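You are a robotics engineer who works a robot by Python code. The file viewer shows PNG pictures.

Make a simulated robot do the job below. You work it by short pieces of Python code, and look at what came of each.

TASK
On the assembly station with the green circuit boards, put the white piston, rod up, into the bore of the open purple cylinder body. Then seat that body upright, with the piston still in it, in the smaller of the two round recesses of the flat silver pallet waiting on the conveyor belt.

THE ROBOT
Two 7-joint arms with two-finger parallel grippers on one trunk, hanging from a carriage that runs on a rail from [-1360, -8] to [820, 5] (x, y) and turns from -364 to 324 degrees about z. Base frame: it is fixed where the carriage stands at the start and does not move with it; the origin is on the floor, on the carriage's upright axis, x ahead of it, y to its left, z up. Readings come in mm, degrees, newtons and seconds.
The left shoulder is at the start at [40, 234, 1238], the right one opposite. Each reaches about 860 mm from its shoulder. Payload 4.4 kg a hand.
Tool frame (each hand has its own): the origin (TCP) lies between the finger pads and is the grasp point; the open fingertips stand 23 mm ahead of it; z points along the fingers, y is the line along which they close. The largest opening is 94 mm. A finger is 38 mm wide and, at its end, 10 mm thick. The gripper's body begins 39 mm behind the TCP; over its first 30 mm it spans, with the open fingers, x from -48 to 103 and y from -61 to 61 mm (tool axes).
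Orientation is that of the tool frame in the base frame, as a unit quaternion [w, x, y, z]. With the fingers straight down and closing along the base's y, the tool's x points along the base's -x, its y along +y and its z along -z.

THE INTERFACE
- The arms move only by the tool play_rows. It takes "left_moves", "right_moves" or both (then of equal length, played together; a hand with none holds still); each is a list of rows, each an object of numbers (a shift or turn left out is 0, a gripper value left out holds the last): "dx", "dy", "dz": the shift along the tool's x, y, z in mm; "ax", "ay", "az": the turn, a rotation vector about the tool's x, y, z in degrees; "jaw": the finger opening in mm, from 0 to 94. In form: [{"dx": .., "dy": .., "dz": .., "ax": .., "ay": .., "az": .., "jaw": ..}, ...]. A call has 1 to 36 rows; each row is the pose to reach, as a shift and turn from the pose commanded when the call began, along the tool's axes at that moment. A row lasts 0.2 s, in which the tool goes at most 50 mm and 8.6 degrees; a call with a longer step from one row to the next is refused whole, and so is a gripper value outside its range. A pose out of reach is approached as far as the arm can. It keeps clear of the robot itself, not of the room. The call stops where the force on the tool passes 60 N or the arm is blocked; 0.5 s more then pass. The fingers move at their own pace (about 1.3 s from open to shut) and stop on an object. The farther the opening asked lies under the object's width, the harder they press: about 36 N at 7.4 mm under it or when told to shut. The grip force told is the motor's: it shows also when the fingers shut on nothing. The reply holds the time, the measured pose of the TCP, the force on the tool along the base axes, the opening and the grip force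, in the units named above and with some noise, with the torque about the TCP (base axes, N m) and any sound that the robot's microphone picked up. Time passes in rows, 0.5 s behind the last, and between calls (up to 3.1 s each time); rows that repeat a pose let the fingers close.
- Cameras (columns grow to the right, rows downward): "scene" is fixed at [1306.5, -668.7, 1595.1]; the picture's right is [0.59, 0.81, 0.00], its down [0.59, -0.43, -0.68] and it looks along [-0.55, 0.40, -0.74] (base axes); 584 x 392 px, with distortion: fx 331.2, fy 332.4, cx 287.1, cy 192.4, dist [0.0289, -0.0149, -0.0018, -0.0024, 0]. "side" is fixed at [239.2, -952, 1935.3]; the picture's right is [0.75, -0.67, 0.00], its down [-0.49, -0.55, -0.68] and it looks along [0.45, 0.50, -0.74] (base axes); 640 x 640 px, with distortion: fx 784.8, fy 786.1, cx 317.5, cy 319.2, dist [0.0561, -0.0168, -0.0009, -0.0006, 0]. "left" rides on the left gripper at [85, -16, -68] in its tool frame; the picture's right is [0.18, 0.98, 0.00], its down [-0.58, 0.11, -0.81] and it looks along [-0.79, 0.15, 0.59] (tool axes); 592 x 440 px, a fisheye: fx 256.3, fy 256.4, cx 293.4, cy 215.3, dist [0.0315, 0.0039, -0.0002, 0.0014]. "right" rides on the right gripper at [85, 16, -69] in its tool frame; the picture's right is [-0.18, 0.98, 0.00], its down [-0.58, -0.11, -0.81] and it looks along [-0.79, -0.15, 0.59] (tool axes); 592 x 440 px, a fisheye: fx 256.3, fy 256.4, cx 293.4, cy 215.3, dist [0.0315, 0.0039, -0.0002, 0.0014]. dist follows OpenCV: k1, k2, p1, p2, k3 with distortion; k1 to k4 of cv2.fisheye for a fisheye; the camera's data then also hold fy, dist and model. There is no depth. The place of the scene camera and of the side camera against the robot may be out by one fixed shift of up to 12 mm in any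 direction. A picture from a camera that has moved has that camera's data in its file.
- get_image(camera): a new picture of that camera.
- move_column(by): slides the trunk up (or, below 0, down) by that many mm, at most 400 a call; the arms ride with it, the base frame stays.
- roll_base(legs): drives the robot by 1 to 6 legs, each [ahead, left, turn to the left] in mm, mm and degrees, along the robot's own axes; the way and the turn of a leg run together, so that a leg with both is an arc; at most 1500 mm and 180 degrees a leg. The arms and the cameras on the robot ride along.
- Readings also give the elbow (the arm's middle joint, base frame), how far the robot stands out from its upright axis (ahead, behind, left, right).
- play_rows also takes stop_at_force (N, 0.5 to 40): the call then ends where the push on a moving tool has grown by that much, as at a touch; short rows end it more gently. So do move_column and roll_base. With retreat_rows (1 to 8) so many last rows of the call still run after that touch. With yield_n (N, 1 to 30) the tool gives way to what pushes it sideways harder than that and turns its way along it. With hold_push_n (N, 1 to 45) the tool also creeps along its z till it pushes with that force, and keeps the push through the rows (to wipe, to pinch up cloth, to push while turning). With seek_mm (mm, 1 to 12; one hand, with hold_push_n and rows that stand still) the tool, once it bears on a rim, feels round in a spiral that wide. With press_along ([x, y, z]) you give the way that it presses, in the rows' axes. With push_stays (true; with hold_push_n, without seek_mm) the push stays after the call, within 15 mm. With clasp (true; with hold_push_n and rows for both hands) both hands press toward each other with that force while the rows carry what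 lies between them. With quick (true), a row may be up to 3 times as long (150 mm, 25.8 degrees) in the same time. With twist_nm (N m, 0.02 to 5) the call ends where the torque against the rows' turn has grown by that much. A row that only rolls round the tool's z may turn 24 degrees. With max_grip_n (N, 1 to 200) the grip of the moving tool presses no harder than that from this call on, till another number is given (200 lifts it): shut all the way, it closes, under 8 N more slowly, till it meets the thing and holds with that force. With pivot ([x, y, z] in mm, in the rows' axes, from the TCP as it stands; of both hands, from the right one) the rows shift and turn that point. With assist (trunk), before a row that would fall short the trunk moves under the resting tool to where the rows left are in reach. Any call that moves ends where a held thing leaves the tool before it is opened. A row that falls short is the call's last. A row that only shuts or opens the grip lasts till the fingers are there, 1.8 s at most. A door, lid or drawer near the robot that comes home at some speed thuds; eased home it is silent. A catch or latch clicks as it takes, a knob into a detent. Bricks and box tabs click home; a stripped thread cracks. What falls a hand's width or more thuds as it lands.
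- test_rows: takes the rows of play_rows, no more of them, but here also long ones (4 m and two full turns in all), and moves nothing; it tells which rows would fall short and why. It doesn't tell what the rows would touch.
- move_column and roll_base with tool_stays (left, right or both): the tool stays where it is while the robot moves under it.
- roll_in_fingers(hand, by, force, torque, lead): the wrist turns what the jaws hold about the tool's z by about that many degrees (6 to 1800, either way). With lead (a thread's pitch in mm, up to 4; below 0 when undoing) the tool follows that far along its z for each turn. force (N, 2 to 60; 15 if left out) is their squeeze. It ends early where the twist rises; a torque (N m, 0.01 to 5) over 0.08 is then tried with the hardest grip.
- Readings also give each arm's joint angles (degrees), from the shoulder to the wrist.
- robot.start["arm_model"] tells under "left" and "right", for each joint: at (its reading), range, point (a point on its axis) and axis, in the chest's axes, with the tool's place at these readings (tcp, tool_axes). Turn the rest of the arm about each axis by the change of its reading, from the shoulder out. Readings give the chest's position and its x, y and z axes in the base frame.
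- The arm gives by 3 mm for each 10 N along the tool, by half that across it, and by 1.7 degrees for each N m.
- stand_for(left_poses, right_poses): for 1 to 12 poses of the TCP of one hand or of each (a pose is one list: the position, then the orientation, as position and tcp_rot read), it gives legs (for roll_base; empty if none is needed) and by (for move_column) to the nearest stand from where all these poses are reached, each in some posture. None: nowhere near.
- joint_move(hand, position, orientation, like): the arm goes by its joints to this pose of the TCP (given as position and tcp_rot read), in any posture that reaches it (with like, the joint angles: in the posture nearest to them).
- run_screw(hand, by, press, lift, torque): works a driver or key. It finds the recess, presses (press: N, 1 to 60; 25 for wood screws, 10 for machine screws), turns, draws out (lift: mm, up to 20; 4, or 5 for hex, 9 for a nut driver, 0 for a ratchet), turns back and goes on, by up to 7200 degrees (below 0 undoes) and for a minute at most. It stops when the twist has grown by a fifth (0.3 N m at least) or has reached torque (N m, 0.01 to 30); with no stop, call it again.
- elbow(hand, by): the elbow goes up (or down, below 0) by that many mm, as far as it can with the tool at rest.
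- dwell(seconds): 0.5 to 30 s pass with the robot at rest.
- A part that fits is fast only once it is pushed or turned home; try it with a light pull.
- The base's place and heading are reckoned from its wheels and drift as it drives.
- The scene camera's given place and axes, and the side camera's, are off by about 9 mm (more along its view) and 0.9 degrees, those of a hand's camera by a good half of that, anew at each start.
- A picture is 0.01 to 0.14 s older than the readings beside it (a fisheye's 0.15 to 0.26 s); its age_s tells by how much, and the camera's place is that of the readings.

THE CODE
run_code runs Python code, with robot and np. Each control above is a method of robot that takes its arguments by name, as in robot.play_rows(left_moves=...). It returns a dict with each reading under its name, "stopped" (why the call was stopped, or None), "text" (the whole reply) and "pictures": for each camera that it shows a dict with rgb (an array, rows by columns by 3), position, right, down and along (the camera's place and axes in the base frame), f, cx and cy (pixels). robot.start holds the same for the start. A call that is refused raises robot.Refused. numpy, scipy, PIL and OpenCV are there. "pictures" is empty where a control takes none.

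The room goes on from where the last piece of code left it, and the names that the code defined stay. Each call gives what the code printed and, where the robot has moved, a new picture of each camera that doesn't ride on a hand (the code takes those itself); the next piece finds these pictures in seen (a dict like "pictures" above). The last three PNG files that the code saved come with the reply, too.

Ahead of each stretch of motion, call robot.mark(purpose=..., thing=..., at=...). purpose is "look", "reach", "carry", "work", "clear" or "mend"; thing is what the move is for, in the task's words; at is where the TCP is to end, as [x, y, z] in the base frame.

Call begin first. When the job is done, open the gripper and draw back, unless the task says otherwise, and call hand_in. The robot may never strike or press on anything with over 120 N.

Request:
begin()

```text
The code runs in /workdir/runs/start0.
time_s: 0.0
left_position: [447.0, -40.0, 1164.7]
left_tcp_rot: [0.0, 0.0, 1.0, 0.0]
left_ft_force: [0.2, -0.4, 0.0]
left_wrist_torque: [-0.02, 0.03, -0.02]
left_width: 94.1
left_grasp_force: 0.1
left_joint angles: [80.7, 7.6, -64.6, 100.2, 84.5, -115.2, 89.3]
left_elbow: [410.6, 256.0, 1193.2]
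right_position: [410.9, -372.5, 1108.8]
right_tcp_rot: [0.0, -0.002, 1.0, -0.001]
right_ft_force: [0.1, -0.5, -0.7]
right_wrist_torque: [-0.03, -0.01, 0.0]
right_width: 93.9
right_grasp_force: 0.2
right_joint angles: [46.2, 64.5, -29.9, 121.7, 84.3, -115.1, 46.4]
right_elbow: [183.9, -565.0, 1131.4]
trunk travel left (down, up): [-375.0, 395.0]
robot x, y, heading: [-0.6, -0.3, -0.1]
stands out: [500.0, 94.0, 322.0, 649.0]
chest position: [-0.3, 0.2, 1237.9]
chest axes: [[1.0, 0.0, 0.0], [0.0, 1.0, 0.0], [0.0, 0.0, 1.0]]
at 0 s; pictures: scene, side
```

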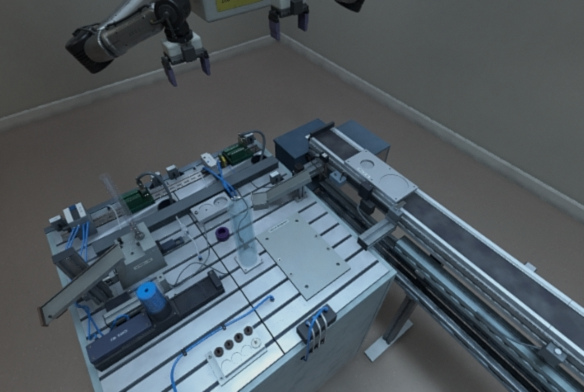

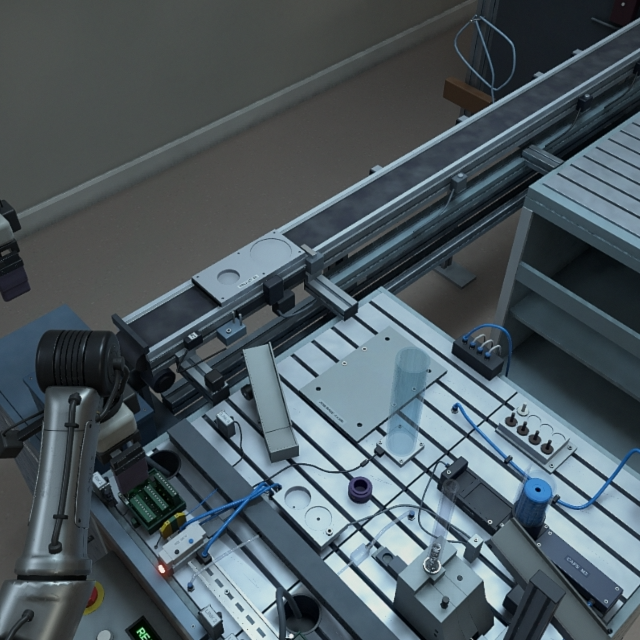

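```python
from PIL import Image
import cv2, os
print(robot.start.keys())
P=robot.start['pictures']
for k,v in P.items():
    print(k,{a:b for a,b in v.items() if a!='rgb'})
def crop(pic,box,s,name):
    im=Image.fromarray(pic['rgb']).crop(box)
    im=im.resize((int(im.width*s),int(im.height*s)),Image.BICUBIC); im.save(name)
crop(P['side'],(260,320,600,620),3.5,'a.png')
crop(P['scene'],(160,130,440,390),4,'b.png')
print(robot.start['arm_model'])
```

```text
dict_keys(['stopped', 'text', 'time_s', 'left_position', 'left_tcp_rot', 'left_ft_force', 'left_wrist_torque', 'left_width', 'left_grasp_force', 'left_joint angles', 'left_elbow', 'right_position', 'right_tcp_rot', 'right_ft_force', 'right_wrist_torque', 'right_width', 'right_grasp_force', 'right_joint angles', 'right_elbow', 'trunk travel left (down, up)', 'robot x, y, heading', 'stands out', 'chest position', 'chest axes', 'pictures', 'arm_model'])
scene {'position': array([1306.5, -668.7, 1595.1]), 'right': array([0.59  , 0.8074, 0.    ]), 'down': array([ 0.595 , -0.4348, -0.6759]), 'along': array([-0.5457,  0.3988, -0.737 ]), 'f': 331.2, 'cx': 287.1, 'cy': 192.4, 'fy': 332.4, 'dist': array([ 0.0289, -0.0149, -0.0018, -0.0024,  0.    ]), 'model': 'radial', 'age_s': 0.074}
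right {'position': array([ 326.7, -357. , 1178.8]), 'right': array([ 0.1837,  0.983 , -0.0013]), 'down': array([ 0.5809, -0.1074,  0.8069]), 'along': array([ 0.793 , -0.1489, -0.5907]), 'f': 256.3, 'cx': 293.4, 'cy': 215.3, 'fy': 256.4, 'dist': array([ 0.0315,  0.0039, -0.0002,  0.0014]), 'model': 'fisheye', 'age_s': 0.198}
left {'position': array([ 360.7,  -56. , 1231.6]), 'right': array([-1.856e-01,  9.826e-01,  8.000e-04]), 'down': array([0.5817, 0.1091, 0.8061]), 'along': array([ 0.7919,  0.1501, -0.5918]), 'f': 256.3, 'cx': 293.4, 'cy': 215.3, 'fy': 256.4, 'dist': array([ 0.0315,  0.0039, -0.0002,  0.0014]), 'model': 'fisheye', 'age_s': 0.222}
side {'position': array([ 239.2, -952. , 1935.3]), 'right': array([ 0.7452, -0.6669,  0.    ]), 'down': array([-0.4907, -0.5483, -0.6772]), 'along': array([ 0.4516,  0.5046, -0.7358]), 'f': 784.8, 'cx': 317.5, 'cy': 319.2, 'fy': 786.1, 'dist': array([ 0.0561, -0.0168, -0.0009, -0.0006,  0.    ]), 'model': 'radial', 'age_s': 0.08}
{'left': {'at': [80.65, 7.57, -64.65, 100.17, 84.47, -115.17, 89.28], 'range': [[-66.0, 170.0], [-23.0, 147.0], [-147.0, 147.0], [2.0, 144.0], [-164.0, 164.0], [-115.0, 115.0], [-172.0, 172.0]], 'point': [[40.0, 161.4, 0.0], [40.0, 234.4, 0.0], [149.9, 249.2, -18.1], [412.2, 255.7, -47.7], [444.5, 160.5, -6.1], [447.0, -39.8, 88.0], [447.0, -39.8, 33.0]], 'axis': [[0.0, -1.0, 0.0], [0.1625, 0.0, 0.9867], [-0.9781, -0.1318, 0.161], [-0.0911, -0.4245, -0.9009], [-0.0114, 0.905, -0.4253], [-0.9999, -0.0125, 0.0], [0.0, 0.0, 1.0]], 'slides': [False, False, False, False, False, False, False], 'tcp': [447.0, -39.8, -74.0], 'tool_axes': [[-1.0, 0.0, 0.0], [0.0, 1.0, 0.0], [0.0, 0.0, -1.0]]}, 'right': {'at': [46.16, 64.49, -29.86, 121.71, 84.33, -115.12, 46.42], 'range': [[-66.0, 170.0], [-23.0, 147.0], [-147.0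, 147.0], [2.0, 144.0], [-164.0, 164.0], [-115.0, 115.0], [-172.0, 172.0]], 'point': [[40.0, -161.4, 0.0], [40.0, -234.3, 0.0], [74.9, -335.8, -33.5], [185.2, -565.6, -101.9], [273.6, -517.7, -60.4], [411.6, -372.3, 33.4], [411.6, -372.4, -21.6]], 'axis': [[0.0, -1.0, 0.0], [-0.6927, 0.0, -0.7213], [0.3106, -0.9025, -0.2983], [-0.2196, -0.3734, 0.9013], [0.6235, 0.6568, 0.4241], [0.725, -0.6888, 0.0009], [0.0003, -0.001, -1.0]], 'slides': [False, False, False, False, False, False, False], 'tcp': [411.7, -372.5, -128.6], 'tool_axes': [[-1.0, -0.0009, -0.0003], [-0.0009, 1.0, -0.001], [0.0003, -0.001, -1.0]]}}
at 0 s; pictures: a.png, b.png
```

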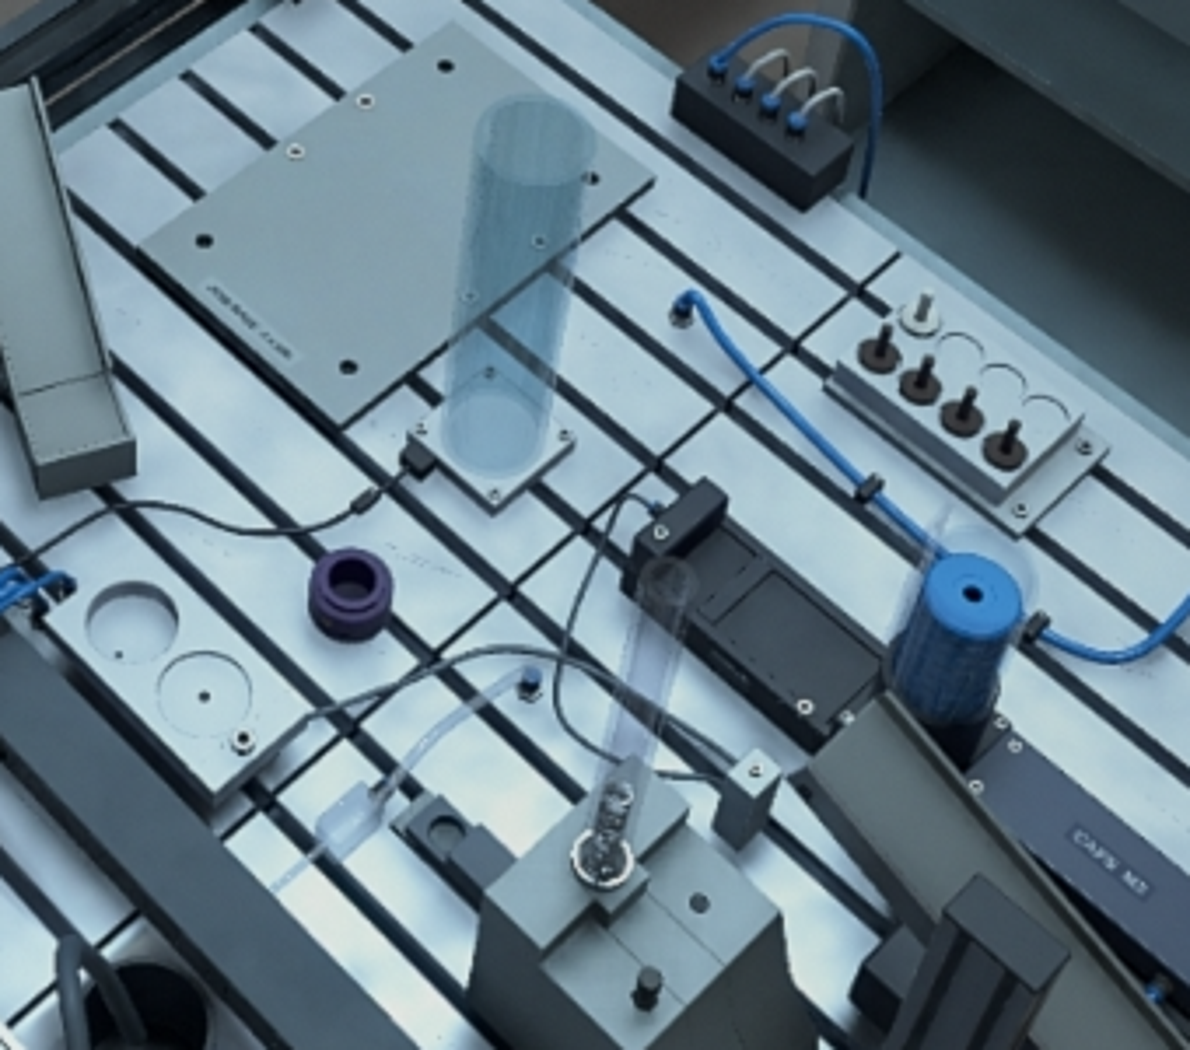

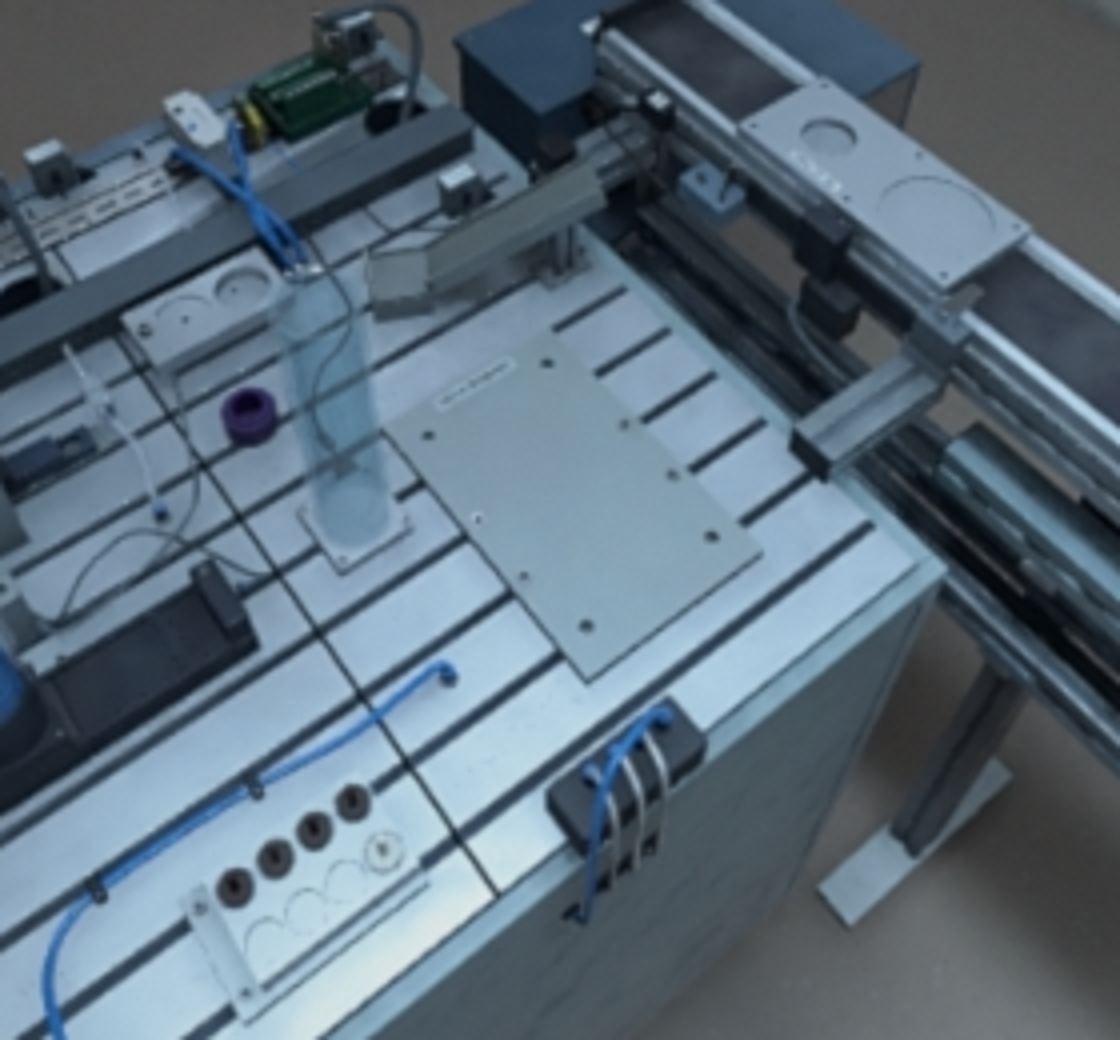

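```python
def ray(pic,u,v):
    K=np.array([[pic['f'],0,pic['cx']],[0,pic['fy'],pic['cy']],[0,0,1.]])
    p=np.array([[[u,v]]],float)
    if pic['model']=='fisheye': q=cv2.fisheye.undistortPoints(p,K,np.array(pic['dist'],float))
    else: q=cv2.undistortPoints(p,K,np.array(pic['dist'],float))
    x,y=q[0,0]
    d=x*pic['right']+y*pic['down']+pic['along']
    return np.array(pic['position'],float), d/np.linalg.norm(d)
def proj(pic,X):
    X=np.atleast_2d(np.array(X,float))
    K=np.array([[pic['f'],0,pic['cx']],[0,pic['fy'],pic['cy']],[0,0,1.]])
    R=np.array([pic['right'],pic['down'],pic['along']])
    Y=(X-pic['position'])@R.T
    if pic['model']=='fisheye': q,_=cv2.fisheye.projectPoints(Y[None],np.zeros(3),np.zeros(3),K,np.array(pic['dist'],float))
    else: q,_=cv2.projectPoints(Y[None],np.zeros(3),np.zeros(3),K,np.array(pic['dist'],float))
    return q.reshape(-1,2)
def tri(*obs):
    A=np.zeros((3,3));b=np.zeros(3);rs=[]
    for pic,u,v in obs:
        o,d=ray(pic,u,v);M=np.eye(3)-np.outer(d,d);A+=M;b+=M@o;rs.append((o,M))
    X=np.linalg.solve(A,b)
    return X.round(1),[round(float(np.linalg.norm(M@(X-o))),1) for o,M in rs]
def onz(pic,u,v,z):
    o,d=ray(pic,u,v);return o+d*(z-o[2])/d[2]
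S=P['side'];C=P['scene']
sa=lambda x,y:(S,260+(x+.5)/3.5-.5,320+(y+.5)/3.5-.5)
sb=lambda x,y:(C,160+(x+.5)/4-.5,130+(y+.5)/4-.5)
print('body top',tri(sa(351,574),sb(249,406)))
print('white piston base',tri(sa(921,317),sb(384,855)))
print('white piston tip',tri(sa(926,296),sb(384,847)))
print('dark piston 1',tri(sa(879,355),sb(352,804)))
print('dark piston 4',tri(sa(1005,451),sb(235,888)))
print('plate holes',tri(sa(204,241),sb(547,363)),tri(sa(348,367),sb(429,435)),tri(sa(445,66),sb(711,537)),tri(sa(591,178),sb(586,626)))
print('tube top',tri(sa(535,139),sb(315,305)))
print('tube base',tri(sa(495,432),sb(355,520)))
print('small recess',tri((S,228.5,277),sb(829,136)))
print('large recess',tri((S,271,252),sb(937,220)))
Image.fromarray(P['left']['rgb']).resize((1184,880),Image.BICUBIC).save('a.png')
Image.fromarray(P['right']['rgb']).resize((1184,880),Image.BICUBIC).save('b.png')
crop(S,(150,200,350,360),5,'c.png')
```

```text
body top (array([ 738.6, -491.9,  810.3]), [5.6, 5.6])
white piston base (array([1056.3, -577. ,  806.1]), [3.7, 3.7])
white piston tip (array([1057.5, -576.1,  821.4]), [3.2, 3.2])
dark piston 1 (array([1021.8, -577.5,  806.8]), [4.2, 4.2])
dark piston 4 (array([1022.2, -653.5,  806.8]), [3.9, 3.9])
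plate holes (array([ 826.5, -289.5,  795. ]), [7.8, 7.8]) (array([ 827.3, -397.2,  794. ]), [7.3, 7.3]) (array([1009.3, -286.6,  791.1]), [7.0, 7.0]) (array([1009.9, -395.6,  791.3]), [6.3, 6.3])
tube top (array([ 852.6, -477. , 1022. ]), [5.0, 5.0])
tube base (array([ 854.4, -475.2,  793.1]), [5.4, 5.4])
small recess (array([834.5, -22.7, 884.7]), [10.5, 10.5])
large recess (array([943.4, -19.1, 880.1]), [9.9, 9.9])
at 0 s; pictures: a.png, b.png, c.png
```

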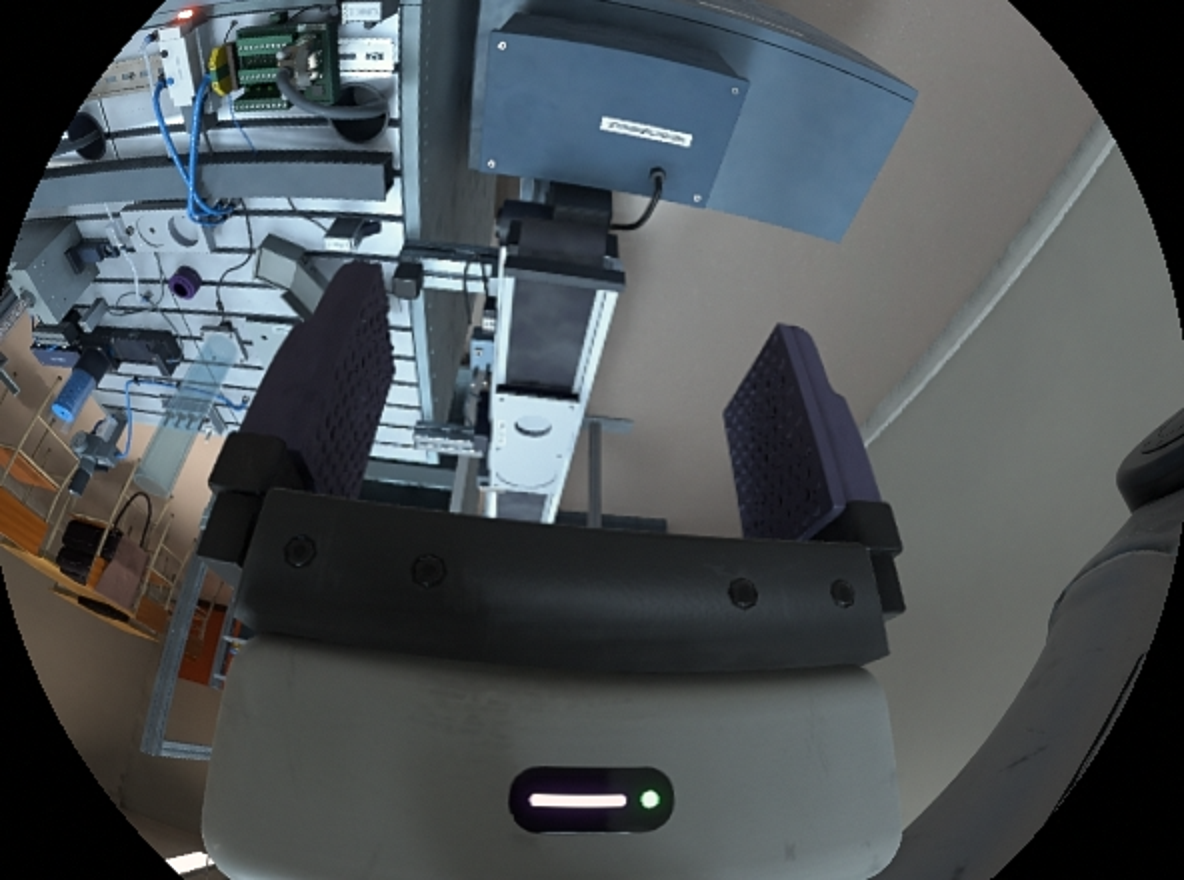

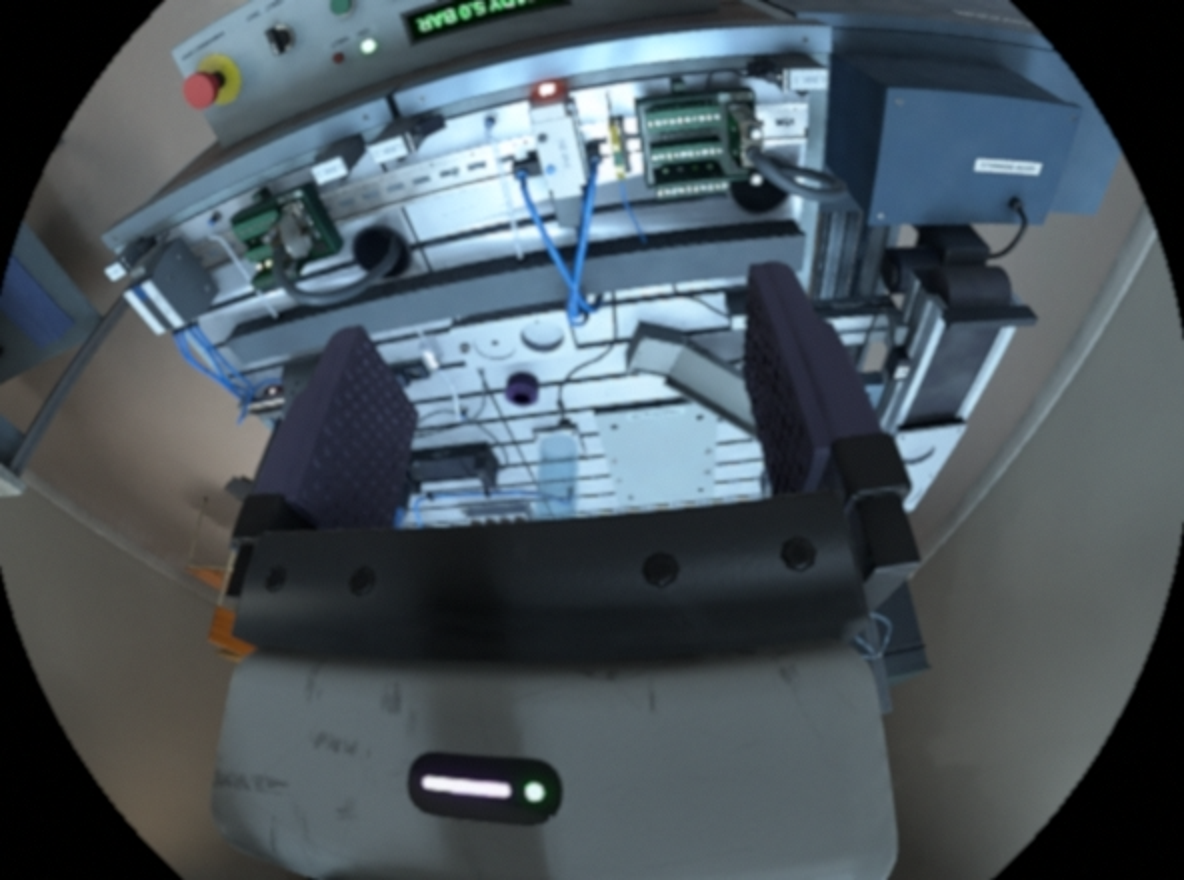

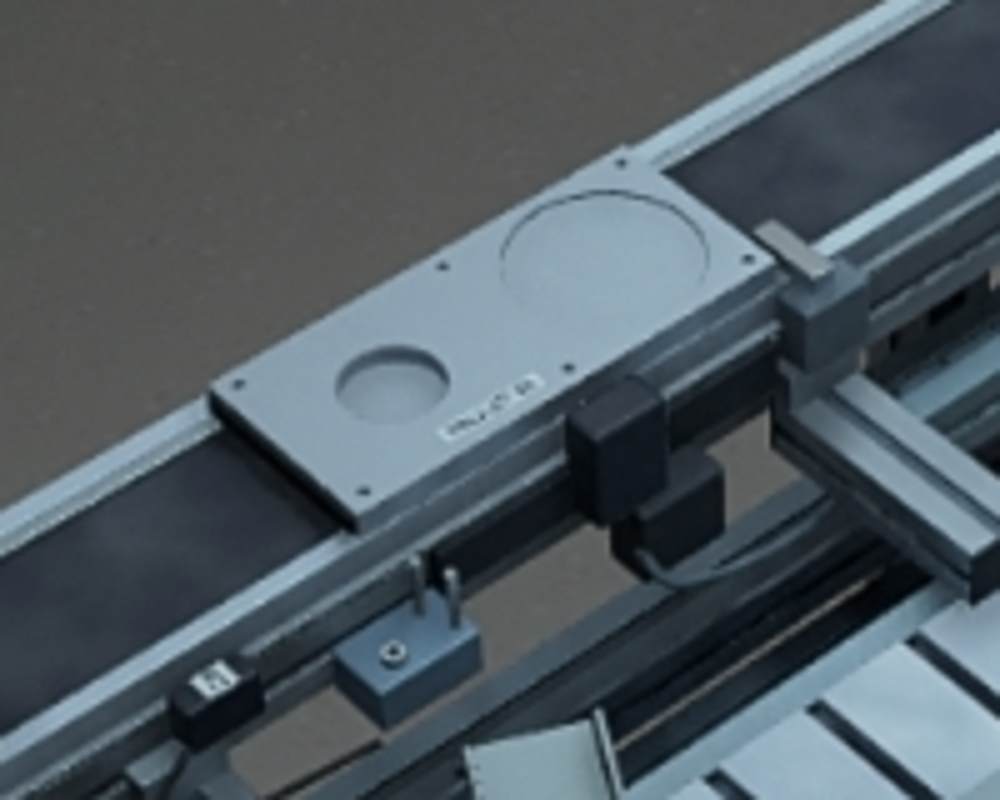

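```python
def grab(cam,n=6):
    ims=[];ps=[];rs=[]
    for i in range(n):
        r=robot.get_image(camera=cam);p=r['pictures'][cam];ims.append(p['rgb'].astype(float));ps.append(p);rs.append(r)
    q=dict(p);q['fl']=np.mean(ims,0);q['rgb']=q['fl'].round().astype(np.uint8)
    for k in ['position','right','down','along']: q[k]=np.mean([x[k] for x in ps],0)
    q['reads']=[{k:v for k,v in r.items() if k!='pictures'} for r in rs]
    return q
S=grab('side',8);C=grab('scene',8);R0=grab('right',6);L0=grab('left',6)
print(R0['reads'][0])
crop(S,(130,400,640,640),2.5,'a.png')
crop(C,(20,120,320,392),4,'b.png')
crop(S,(490,385,590,485),10,'c.png')
q=[0,0,1,0]
print(robot.stand_for(right_poses=[[1056,-577,840]+q,[1056,-577,950]+q,[738,-492,820]+q,[738,-492,1000]+q,[834,-22,910]+q,[834,-22,1000]+q])['text'])
```

```text
{'stopped': None, 'text': 'taken', 'taken': ''}
legs: [[594.5, 3.4, 0.0]]
by: -100.0
at 0 s; pictures: scene, side, a.png, b.png, c.png
```

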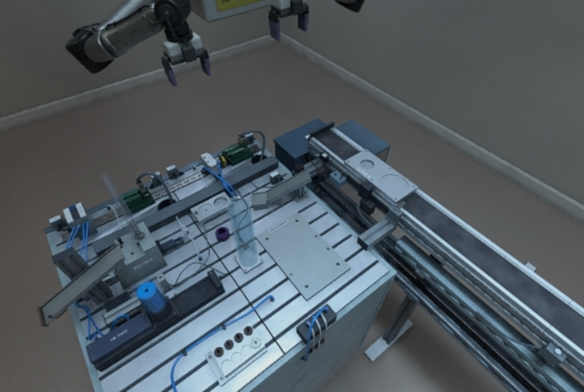

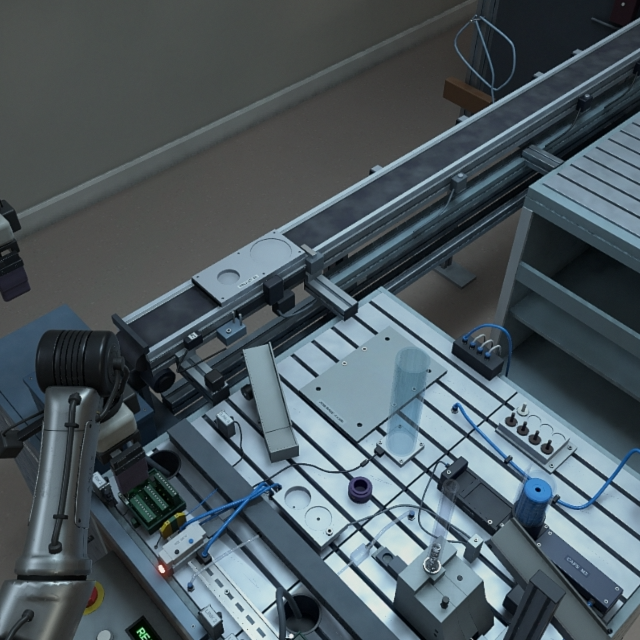

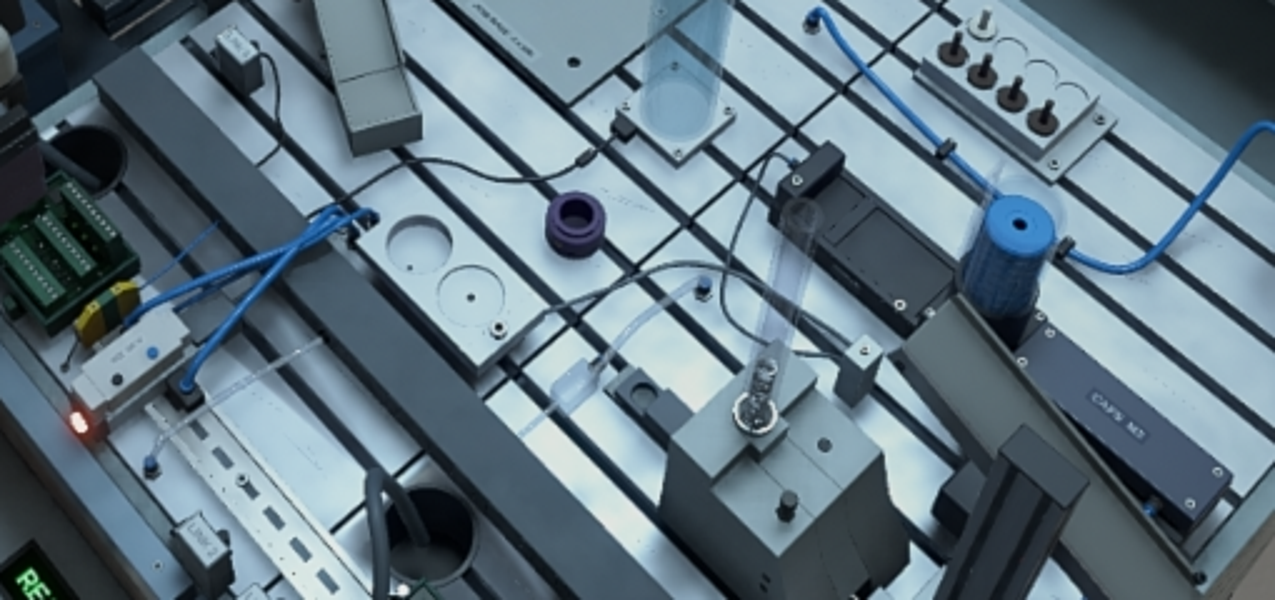

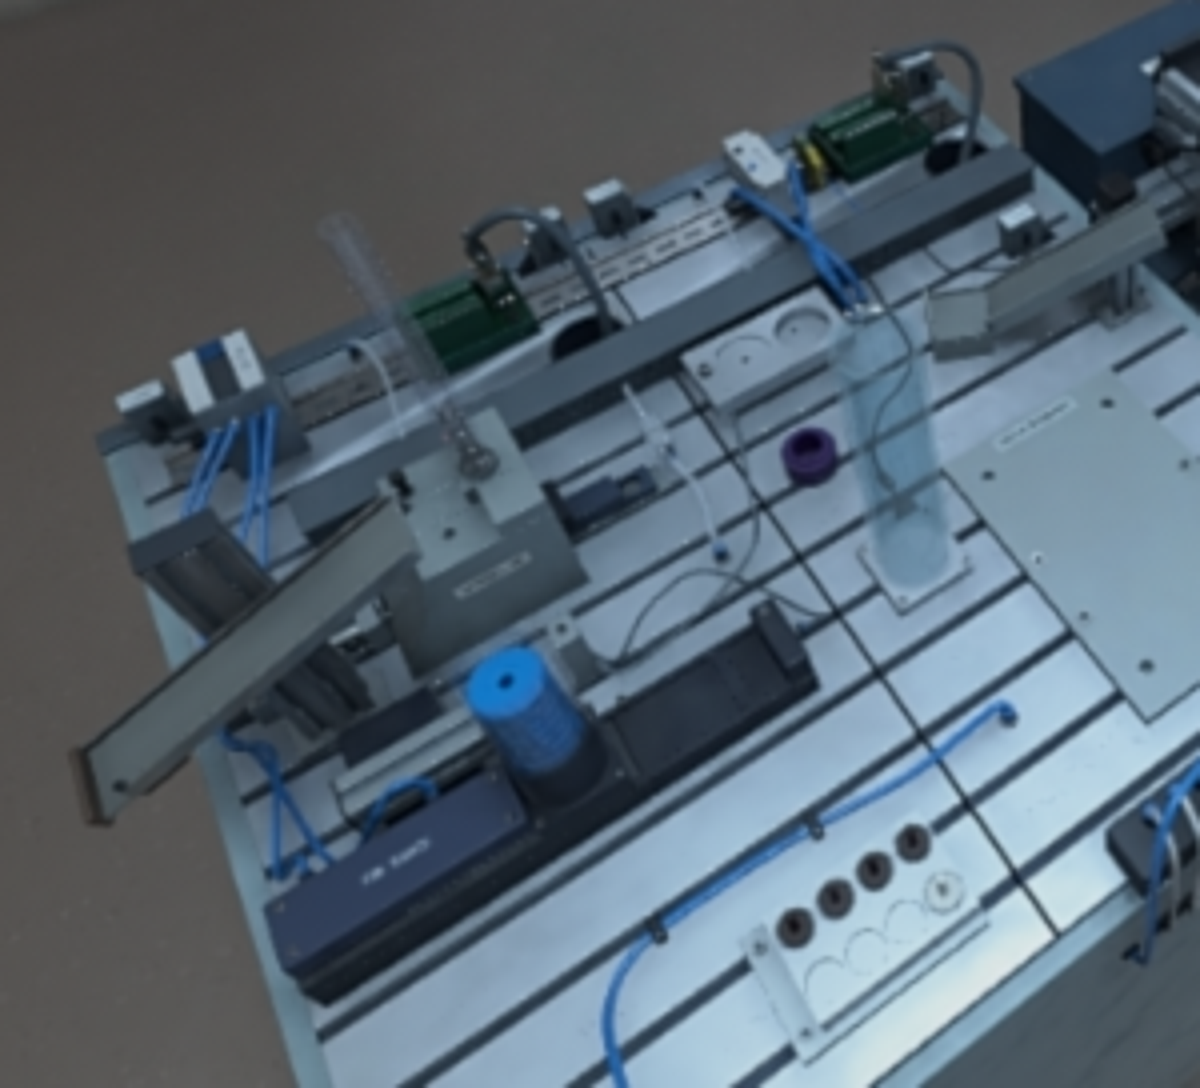

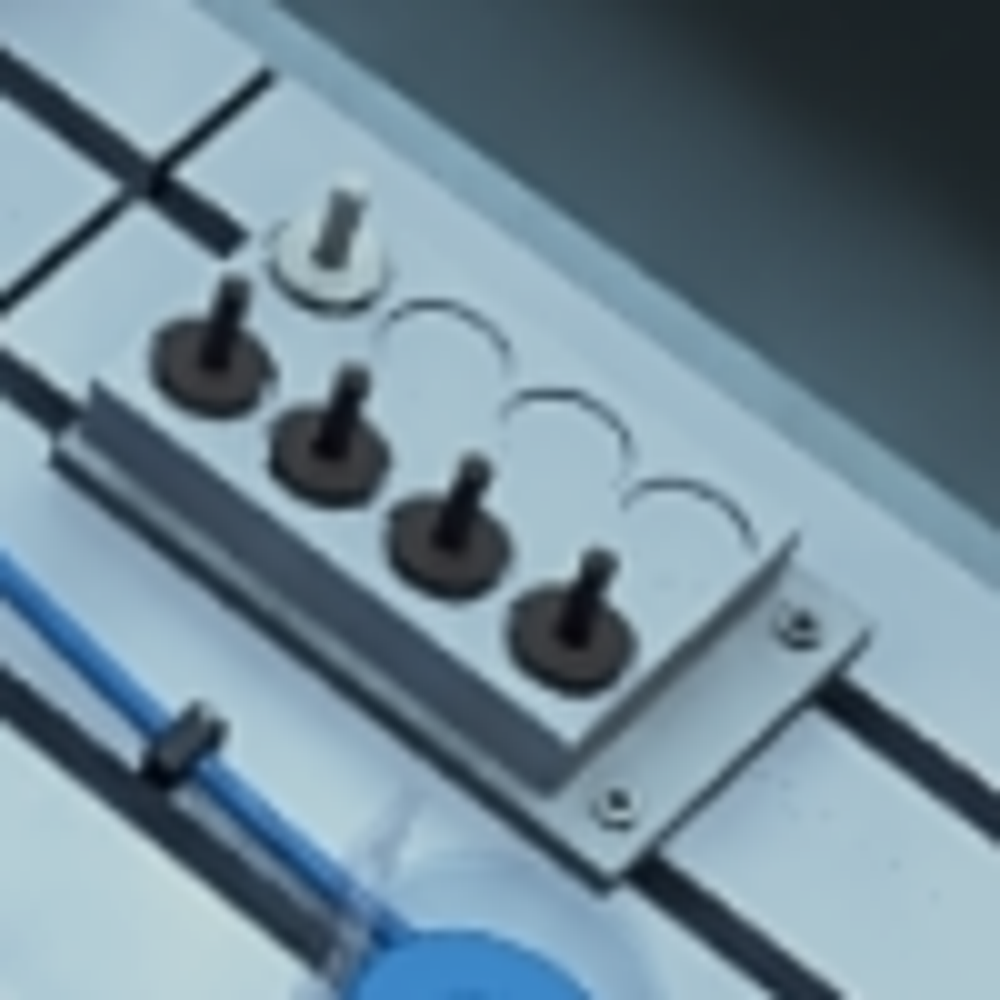

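```python
sa=lambda x,y:(S,130+(x+.5)/2.5-.5,400+(y+.5)/2.5-.5)
sb=lambda x,y:(C,20+(x+.5)/4-.5,120+(y+.5)/4-.5)
print('spring tube top',tri(sa(802,215),sb(336,228)))
print('spring tube base',tri(sa(756,414),sb(478,462)))
print('cap top',tri(sa(1019,223),sb(507,682)))
print('post top',tri(sa(1035,472),sb(172,540)))
print('fixture',tri(sa(471,297),sb(745,359)), tri(sa(498,328),sb(705,370)))
print('hose cross',tri(sa(300,243),sb(812,243)))
print('sensor',tri(sa(865,351),sb(561,629)))
print('chute low',tri(sa(352,130),sb(927,298)))
print('chute high',tri((S,270,342),sb(1165,225)))
sc=lambda x,y:(S,490+(x+.5)/10-.5,385+(y+.5)/10-.5)
a=onz(*sc(328,262),808); print('white disc',a, 'dia',np.linalg.norm(onz(*sc(272,255),808)-onz(*sc(386,268),808)))
print('dark dia',np.linalg.norm(onz(*sc(268,445),808)-onz(*sc(390,460),808)))
for h in (14,16,18,20,22): print(h,(proj(S,a+[0,0,h])-[490,385]+.5)*10)
crop(S,(335,465,385,515),18,'a.png')
crop(C,(150,0,400,100),4,'b.png')

from scipy.spatial.transform import Rotation as Rot
from scipy.optimize import least_squares
AM=robot.start['arm_model']
def fk(hand,q):
    m=AM[hand];pts=np.array(m['point'],float);ax=np.array(m['axis'],float);tcp=np.array(m['tcp'],float);T=np.array(m['tool_axes'],float).T
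    for i in range(7):
        Rm=Rot.from_rotvec(ax[i]/np.linalg.norm(ax[i])*np.radians(q[i]-m['at'][i])).as_matrix();p=pts[i].copy()
        pts[i+1:]=(pts[i+1:]-p)@Rm.T+p;ax[i+1:]=ax[i+1:]@Rm.T;tcp=Rm@(tcp-p)+p;T=Rm@T
    return tcp,T,pts
def ik(hand,pos,T,chest,q0):
    rg=np.array(AM[hand]['range']);q0=np.clip(q0,rg[:,0]+.01,rg[:,1]-.01)
    def f(q):
        t,Tq,_=fk(hand,q);return np.r_[t+chest-pos,np.degrees(Rot.from_matrix(Tq@T.T).as_rotvec())*5,(q-q0)*.02]
    s=least_squares(f,q0,bounds=(rg[:,0],rg[:,1]));return s.x,np.abs(s.fun[:6]).max()
def Rdown(yaw): return Rot.from_euler('z',yaw,degrees=True).as_matrix()@np.diag([-1.,1,-1])
for bx,dz in [(600,0),(650,0),(600,-100)]:
    q=np.array(AM['right']['at']);ch=np.array([bx,3,1238+dz]);print(bx,dz)
    for p in [[1040,-480,1050],[1056,-577,950],[1056,-577,840],[950,-577,1000],[800,-560,1000],[738,-492,920],[738,-492,820],[738,-400,980],[780,-200,980],[834,-22,980],[834,-22,910]]:
        q,e=ik('right',np.array(p,float),Rdown(0),ch,q);print(p,q.round(0),round(e,1),(fk('right',q)[2][3]+ch).round())
```

```text
spring tube top (array([ 686.3, -687.9, 1105.8]), [3.3, 3.3])
spring tube base (array([ 686.2, -686.2,  894.2]), [5.2, 5.2])
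cap top (array([ 868.2, -720.1,  933.4]), [3.2, 3.2])
post top (array([ 725.7, -825.3,  990.7]), [1.6, 1.6])
fixture (array([ 643.8, -494.4,  816.8]), [6.5, 6.5]) (array([ 640.2, -523.9,  822.2]), [5.9, 5.9])
hose cross (array([ 582.4, -401.1,  834.5]), [7.0, 7.0])
sensor (array([ 789.6, -688.9,  836.3]), [4.5, 4.5])
chute low (array([ 668.4, -347.9,  812.4]), [5.9, 5.9])
chute high (array([ 782.5, -208.6,  896. ]), [12.7, 12.7])
white disc [1053.70200594 -581.69293092  808.        ] dia 19.60330233565058
dark dia 20.553959724866974
14 [[344.17760702 215.02188876]]
16 [[346.38941143 208.16432151]]
18 [[348.60613568 201.29211072]]
20 [[350.82779679 194.4052076 ]]
22 [[353.05441187 187.50356313]]
600 0
[1040, -480, 1050] [  37.   73.  -30.  106.   79. -101.   25.] 0.0 [ 736. -585. 1156.]
[1056, -577, 950] [ 30.  72. -33.  86.  74. -87.   6.] 0.0 [ 730. -582. 1136.]
[1056, -577, 840] [ 26.  64. -37.  76.  69. -77.   2.] 0.0 [ 741. -560. 1087.]
[950, -577, 1000] [ 27.  98. -47. 107.  92. -69.  11.] 0.0 [ 645. -605. 1276.]
[800, -560, 1000] [ 32. 121. -72. 127.  93. -47.   9.] 0.0 [ 560. -568. 1384.]
[738, -492, 920] [ 36. 115. -93. 137.  60. -40.  35.] 0.0 [ 562. -584. 1342.]
[738, -492, 820] [  35.  100. -102.  126.   43.  -35.   50.] 0.0 [ 614. -605. 1263.]
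[738, -400, 980] [ 55. 114. -95. 144.  72. -57.  33.] 38.3 [ 535. -585. 1307.]
[780, -200, 980] [ 65.  51. -97. 144.  69. -89.  94.] 71.5 [ 873. -504. 1127.]
[834, -22, 980] [  67.   17.  -93.  140.   68. -100.  122.] 0.0 [ 978. -312. 1094.]
[834, -22, 910] [  62.   19. -101.  135.   57.  -95.  117.] 0.0 [ 958. -324. 1061.]
650 0
[1040, -480, 1050] [ 34.  86. -36. 115.  86. -90.  28.] 0.0 [ 737. -603. 1213.]
[1056, -577, 950] [ 27.  83. -41.  95.  83. -77.  10.] 0.0 [ 740. -601. 1191.]
[1056, -577, 840] [ 22.  74. -45.  86.  76. -68.   8.] 0.0 [ 756. -586. 1133.]
[950, -577, 1000] [ 28. 107. -56. 113.  94. -60.  10.] 0.0 [ 665. -597. 1321.]
[800, -560, 1000] [ 33. 127. -80. 130.  92. -41.   6.] 0.0 [ 585. -549. 1408.]
[738, -492, 920] [  46.  121. -107.  139.   55.  -38.   31.] 0.0 [ 564. -568. 1348.]
[738, -492, 820] [  52.  105. -124.  127.   36.  -33.   50.] 0.0 [ 623. -600. 1268.]
[738, -400, 980] [  65.  125. -110.  144.   71.  -54.   20.] 53.8 [ 511. -554. 1310.]
[780, -200, 980] [ 59.  47. -99. 144.  64. -91.  99.] 87.5 [ 927. -483. 1092.]
[834, -22, 980] [  62.   12.  -94.  144.   66. -106.  130.] 4.9 [1019. -277. 1063.]
[834, -22, 910] [  58.   15. -104.  140.   53. -100.  125.] 0.0 [ 998. -302. 1035.]
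600 -100
[1040, -480, 1050] [  52.   72.  -30.  105.   84. -115.   26.] 0.0 [ 760. -582. 1077.]
[1056, -577, 950] [ 41.  76. -33.  90.  79. -98.   8.] 0.0 [ 732. -590. 1072.]
[1056, -577, 840] [ 32.  72. -37.  85.  75. -85.   6.] 0.0 [ 731. -582. 1038.]
[950, -577, 1000] [ 38. 101. -43. 108.  97. -84.  10.] 0.0 [ 626. -603. 1193.]
[800, -560, 1000] [ 50. 127. -67. 128. 102. -68.   4.] 0.0 [ 494. -548. 1277.]
[738, -492, 920] [ 51. 129. -86. 143.  82. -55.  18.] 0.0 [ 477. -542. 1272.]
[738, -492, 820] [  52.  116. -103.  137.   62.  -46.   30.] 0.0 [ 529. -582. 1217.]
[738, -400, 980] [  2. 147. -55. 144. 129. -26.  -9.] 55.5 [ 645. -457. 1439.]
[780, -200, 980] [-45. 147.  39. 144. 112. -52.  82.] 101.5 [ 887. -419. 1350.]
[834, -22, 980] [-66. 147.  73. 144. 102. -64. 106.] 62.6 [ 946. -410. 1264.]
[834, -22, 910] [-66. 147.  59. 144.  92. -55. 104.] 78.8 [ 947. -413. 1257.]
at 0 s; pictures: a.png, b.png
```

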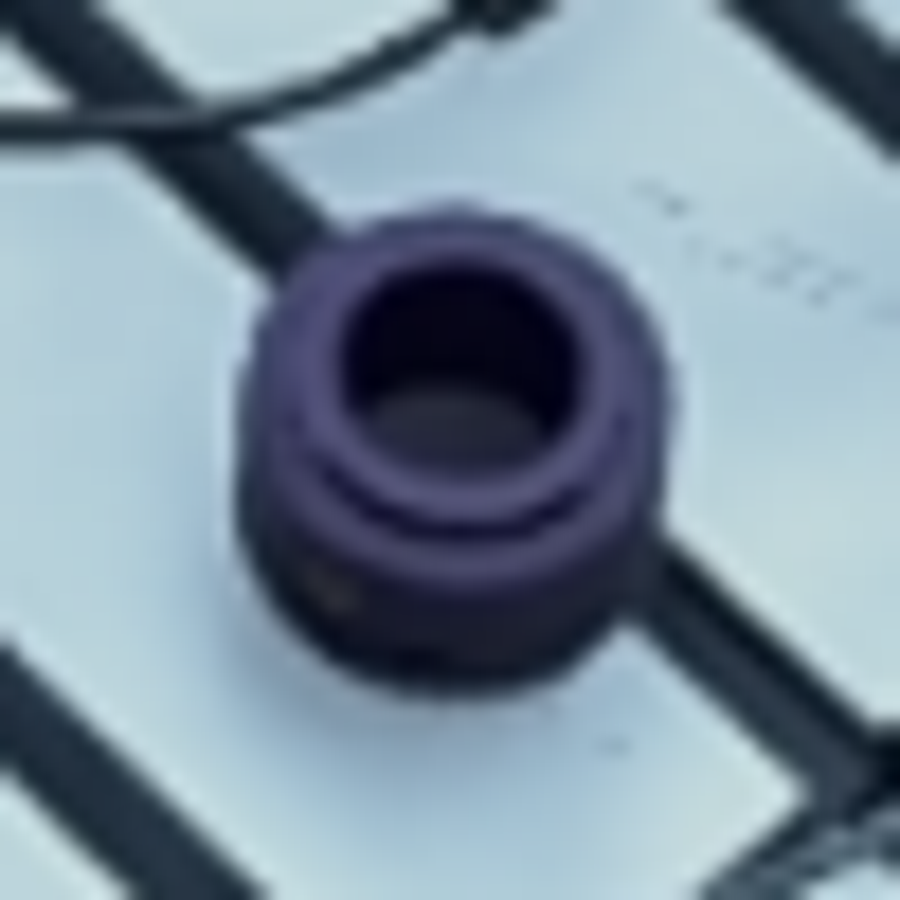

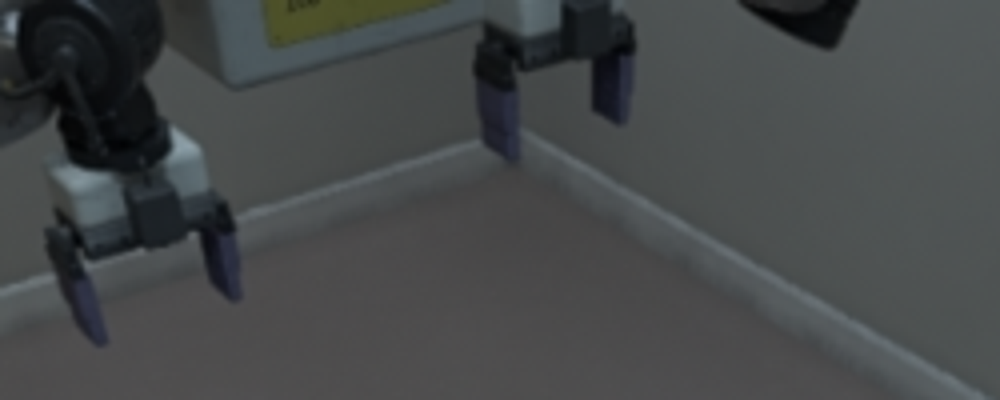

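```python
robot.mark(purpose='reach',thing='white piston',at=[1026,-369,1249])
r=robot.move_column(by=140);print(r['stopped'])
R1=grab('right',6);L1=grab('left',6)
r=robot.roll_base(legs=[[615,3.5,0]]);print(r['text'])
R2=grab('right',8);L2=grab('left',8)
def big(p,name,s=2): Image.fromarray(p['rgb']).resize((int(592*s),int(440*s)),Image.BICUBIC).save(name)
big(R2,'a.png');big(L2,'b.png');big(R1,'c.png')
```

```text
None
time_s: 5.9
left_position: [1058.9, -35.7, 1303.1]
left_tcp_rot: [-0.002, -0.002, 1.0, 0.0]
left_ft_force: [-0.3, -0.1, -0.4]
left_wrist_torque: [0.0, 0.0, 0.04]
left_width: 94.1
left_grasp_force: 0.0
left_joint angles: [80.7, 7.6, -64.7, 100.2, 84.5, -115.1, 89.3]
left_elbow: [1021.2, 261.8, 1330.8]
right_position: [1023.2, -369.6, 1249.1]
right_tcp_rot: [0.0, -0.002, 1.0, -0.001]
right_ft_force: [0.7, -0.1, -0.7]
right_wrist_torque: [-0.02, -0.04, -0.03]
right_width: 93.9
right_grasp_force: 0.1
right_joint angles: [46.2, 64.5, -29.9, 121.7, 84.3, -115.1, 46.4]
right_elbow: [796.4, -561.8, 1276.4]
trunk travel left (down, up): [-515.0, 255.0]
robot x, y, heading: [612.4, 1.2, 0.3]
stands out: [500.0, 94.0, 323.0, 649.0]
chest position: [610.6, 3.2, 1377.9]
chest axes: [[1.0, 0.0028, -0.0005], [-0.0028, 1.0, 0.0], [0.0005, 0.0, 1.0]]
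at 6 s; pictures: scene, side, a.png, b.png, c.png
```

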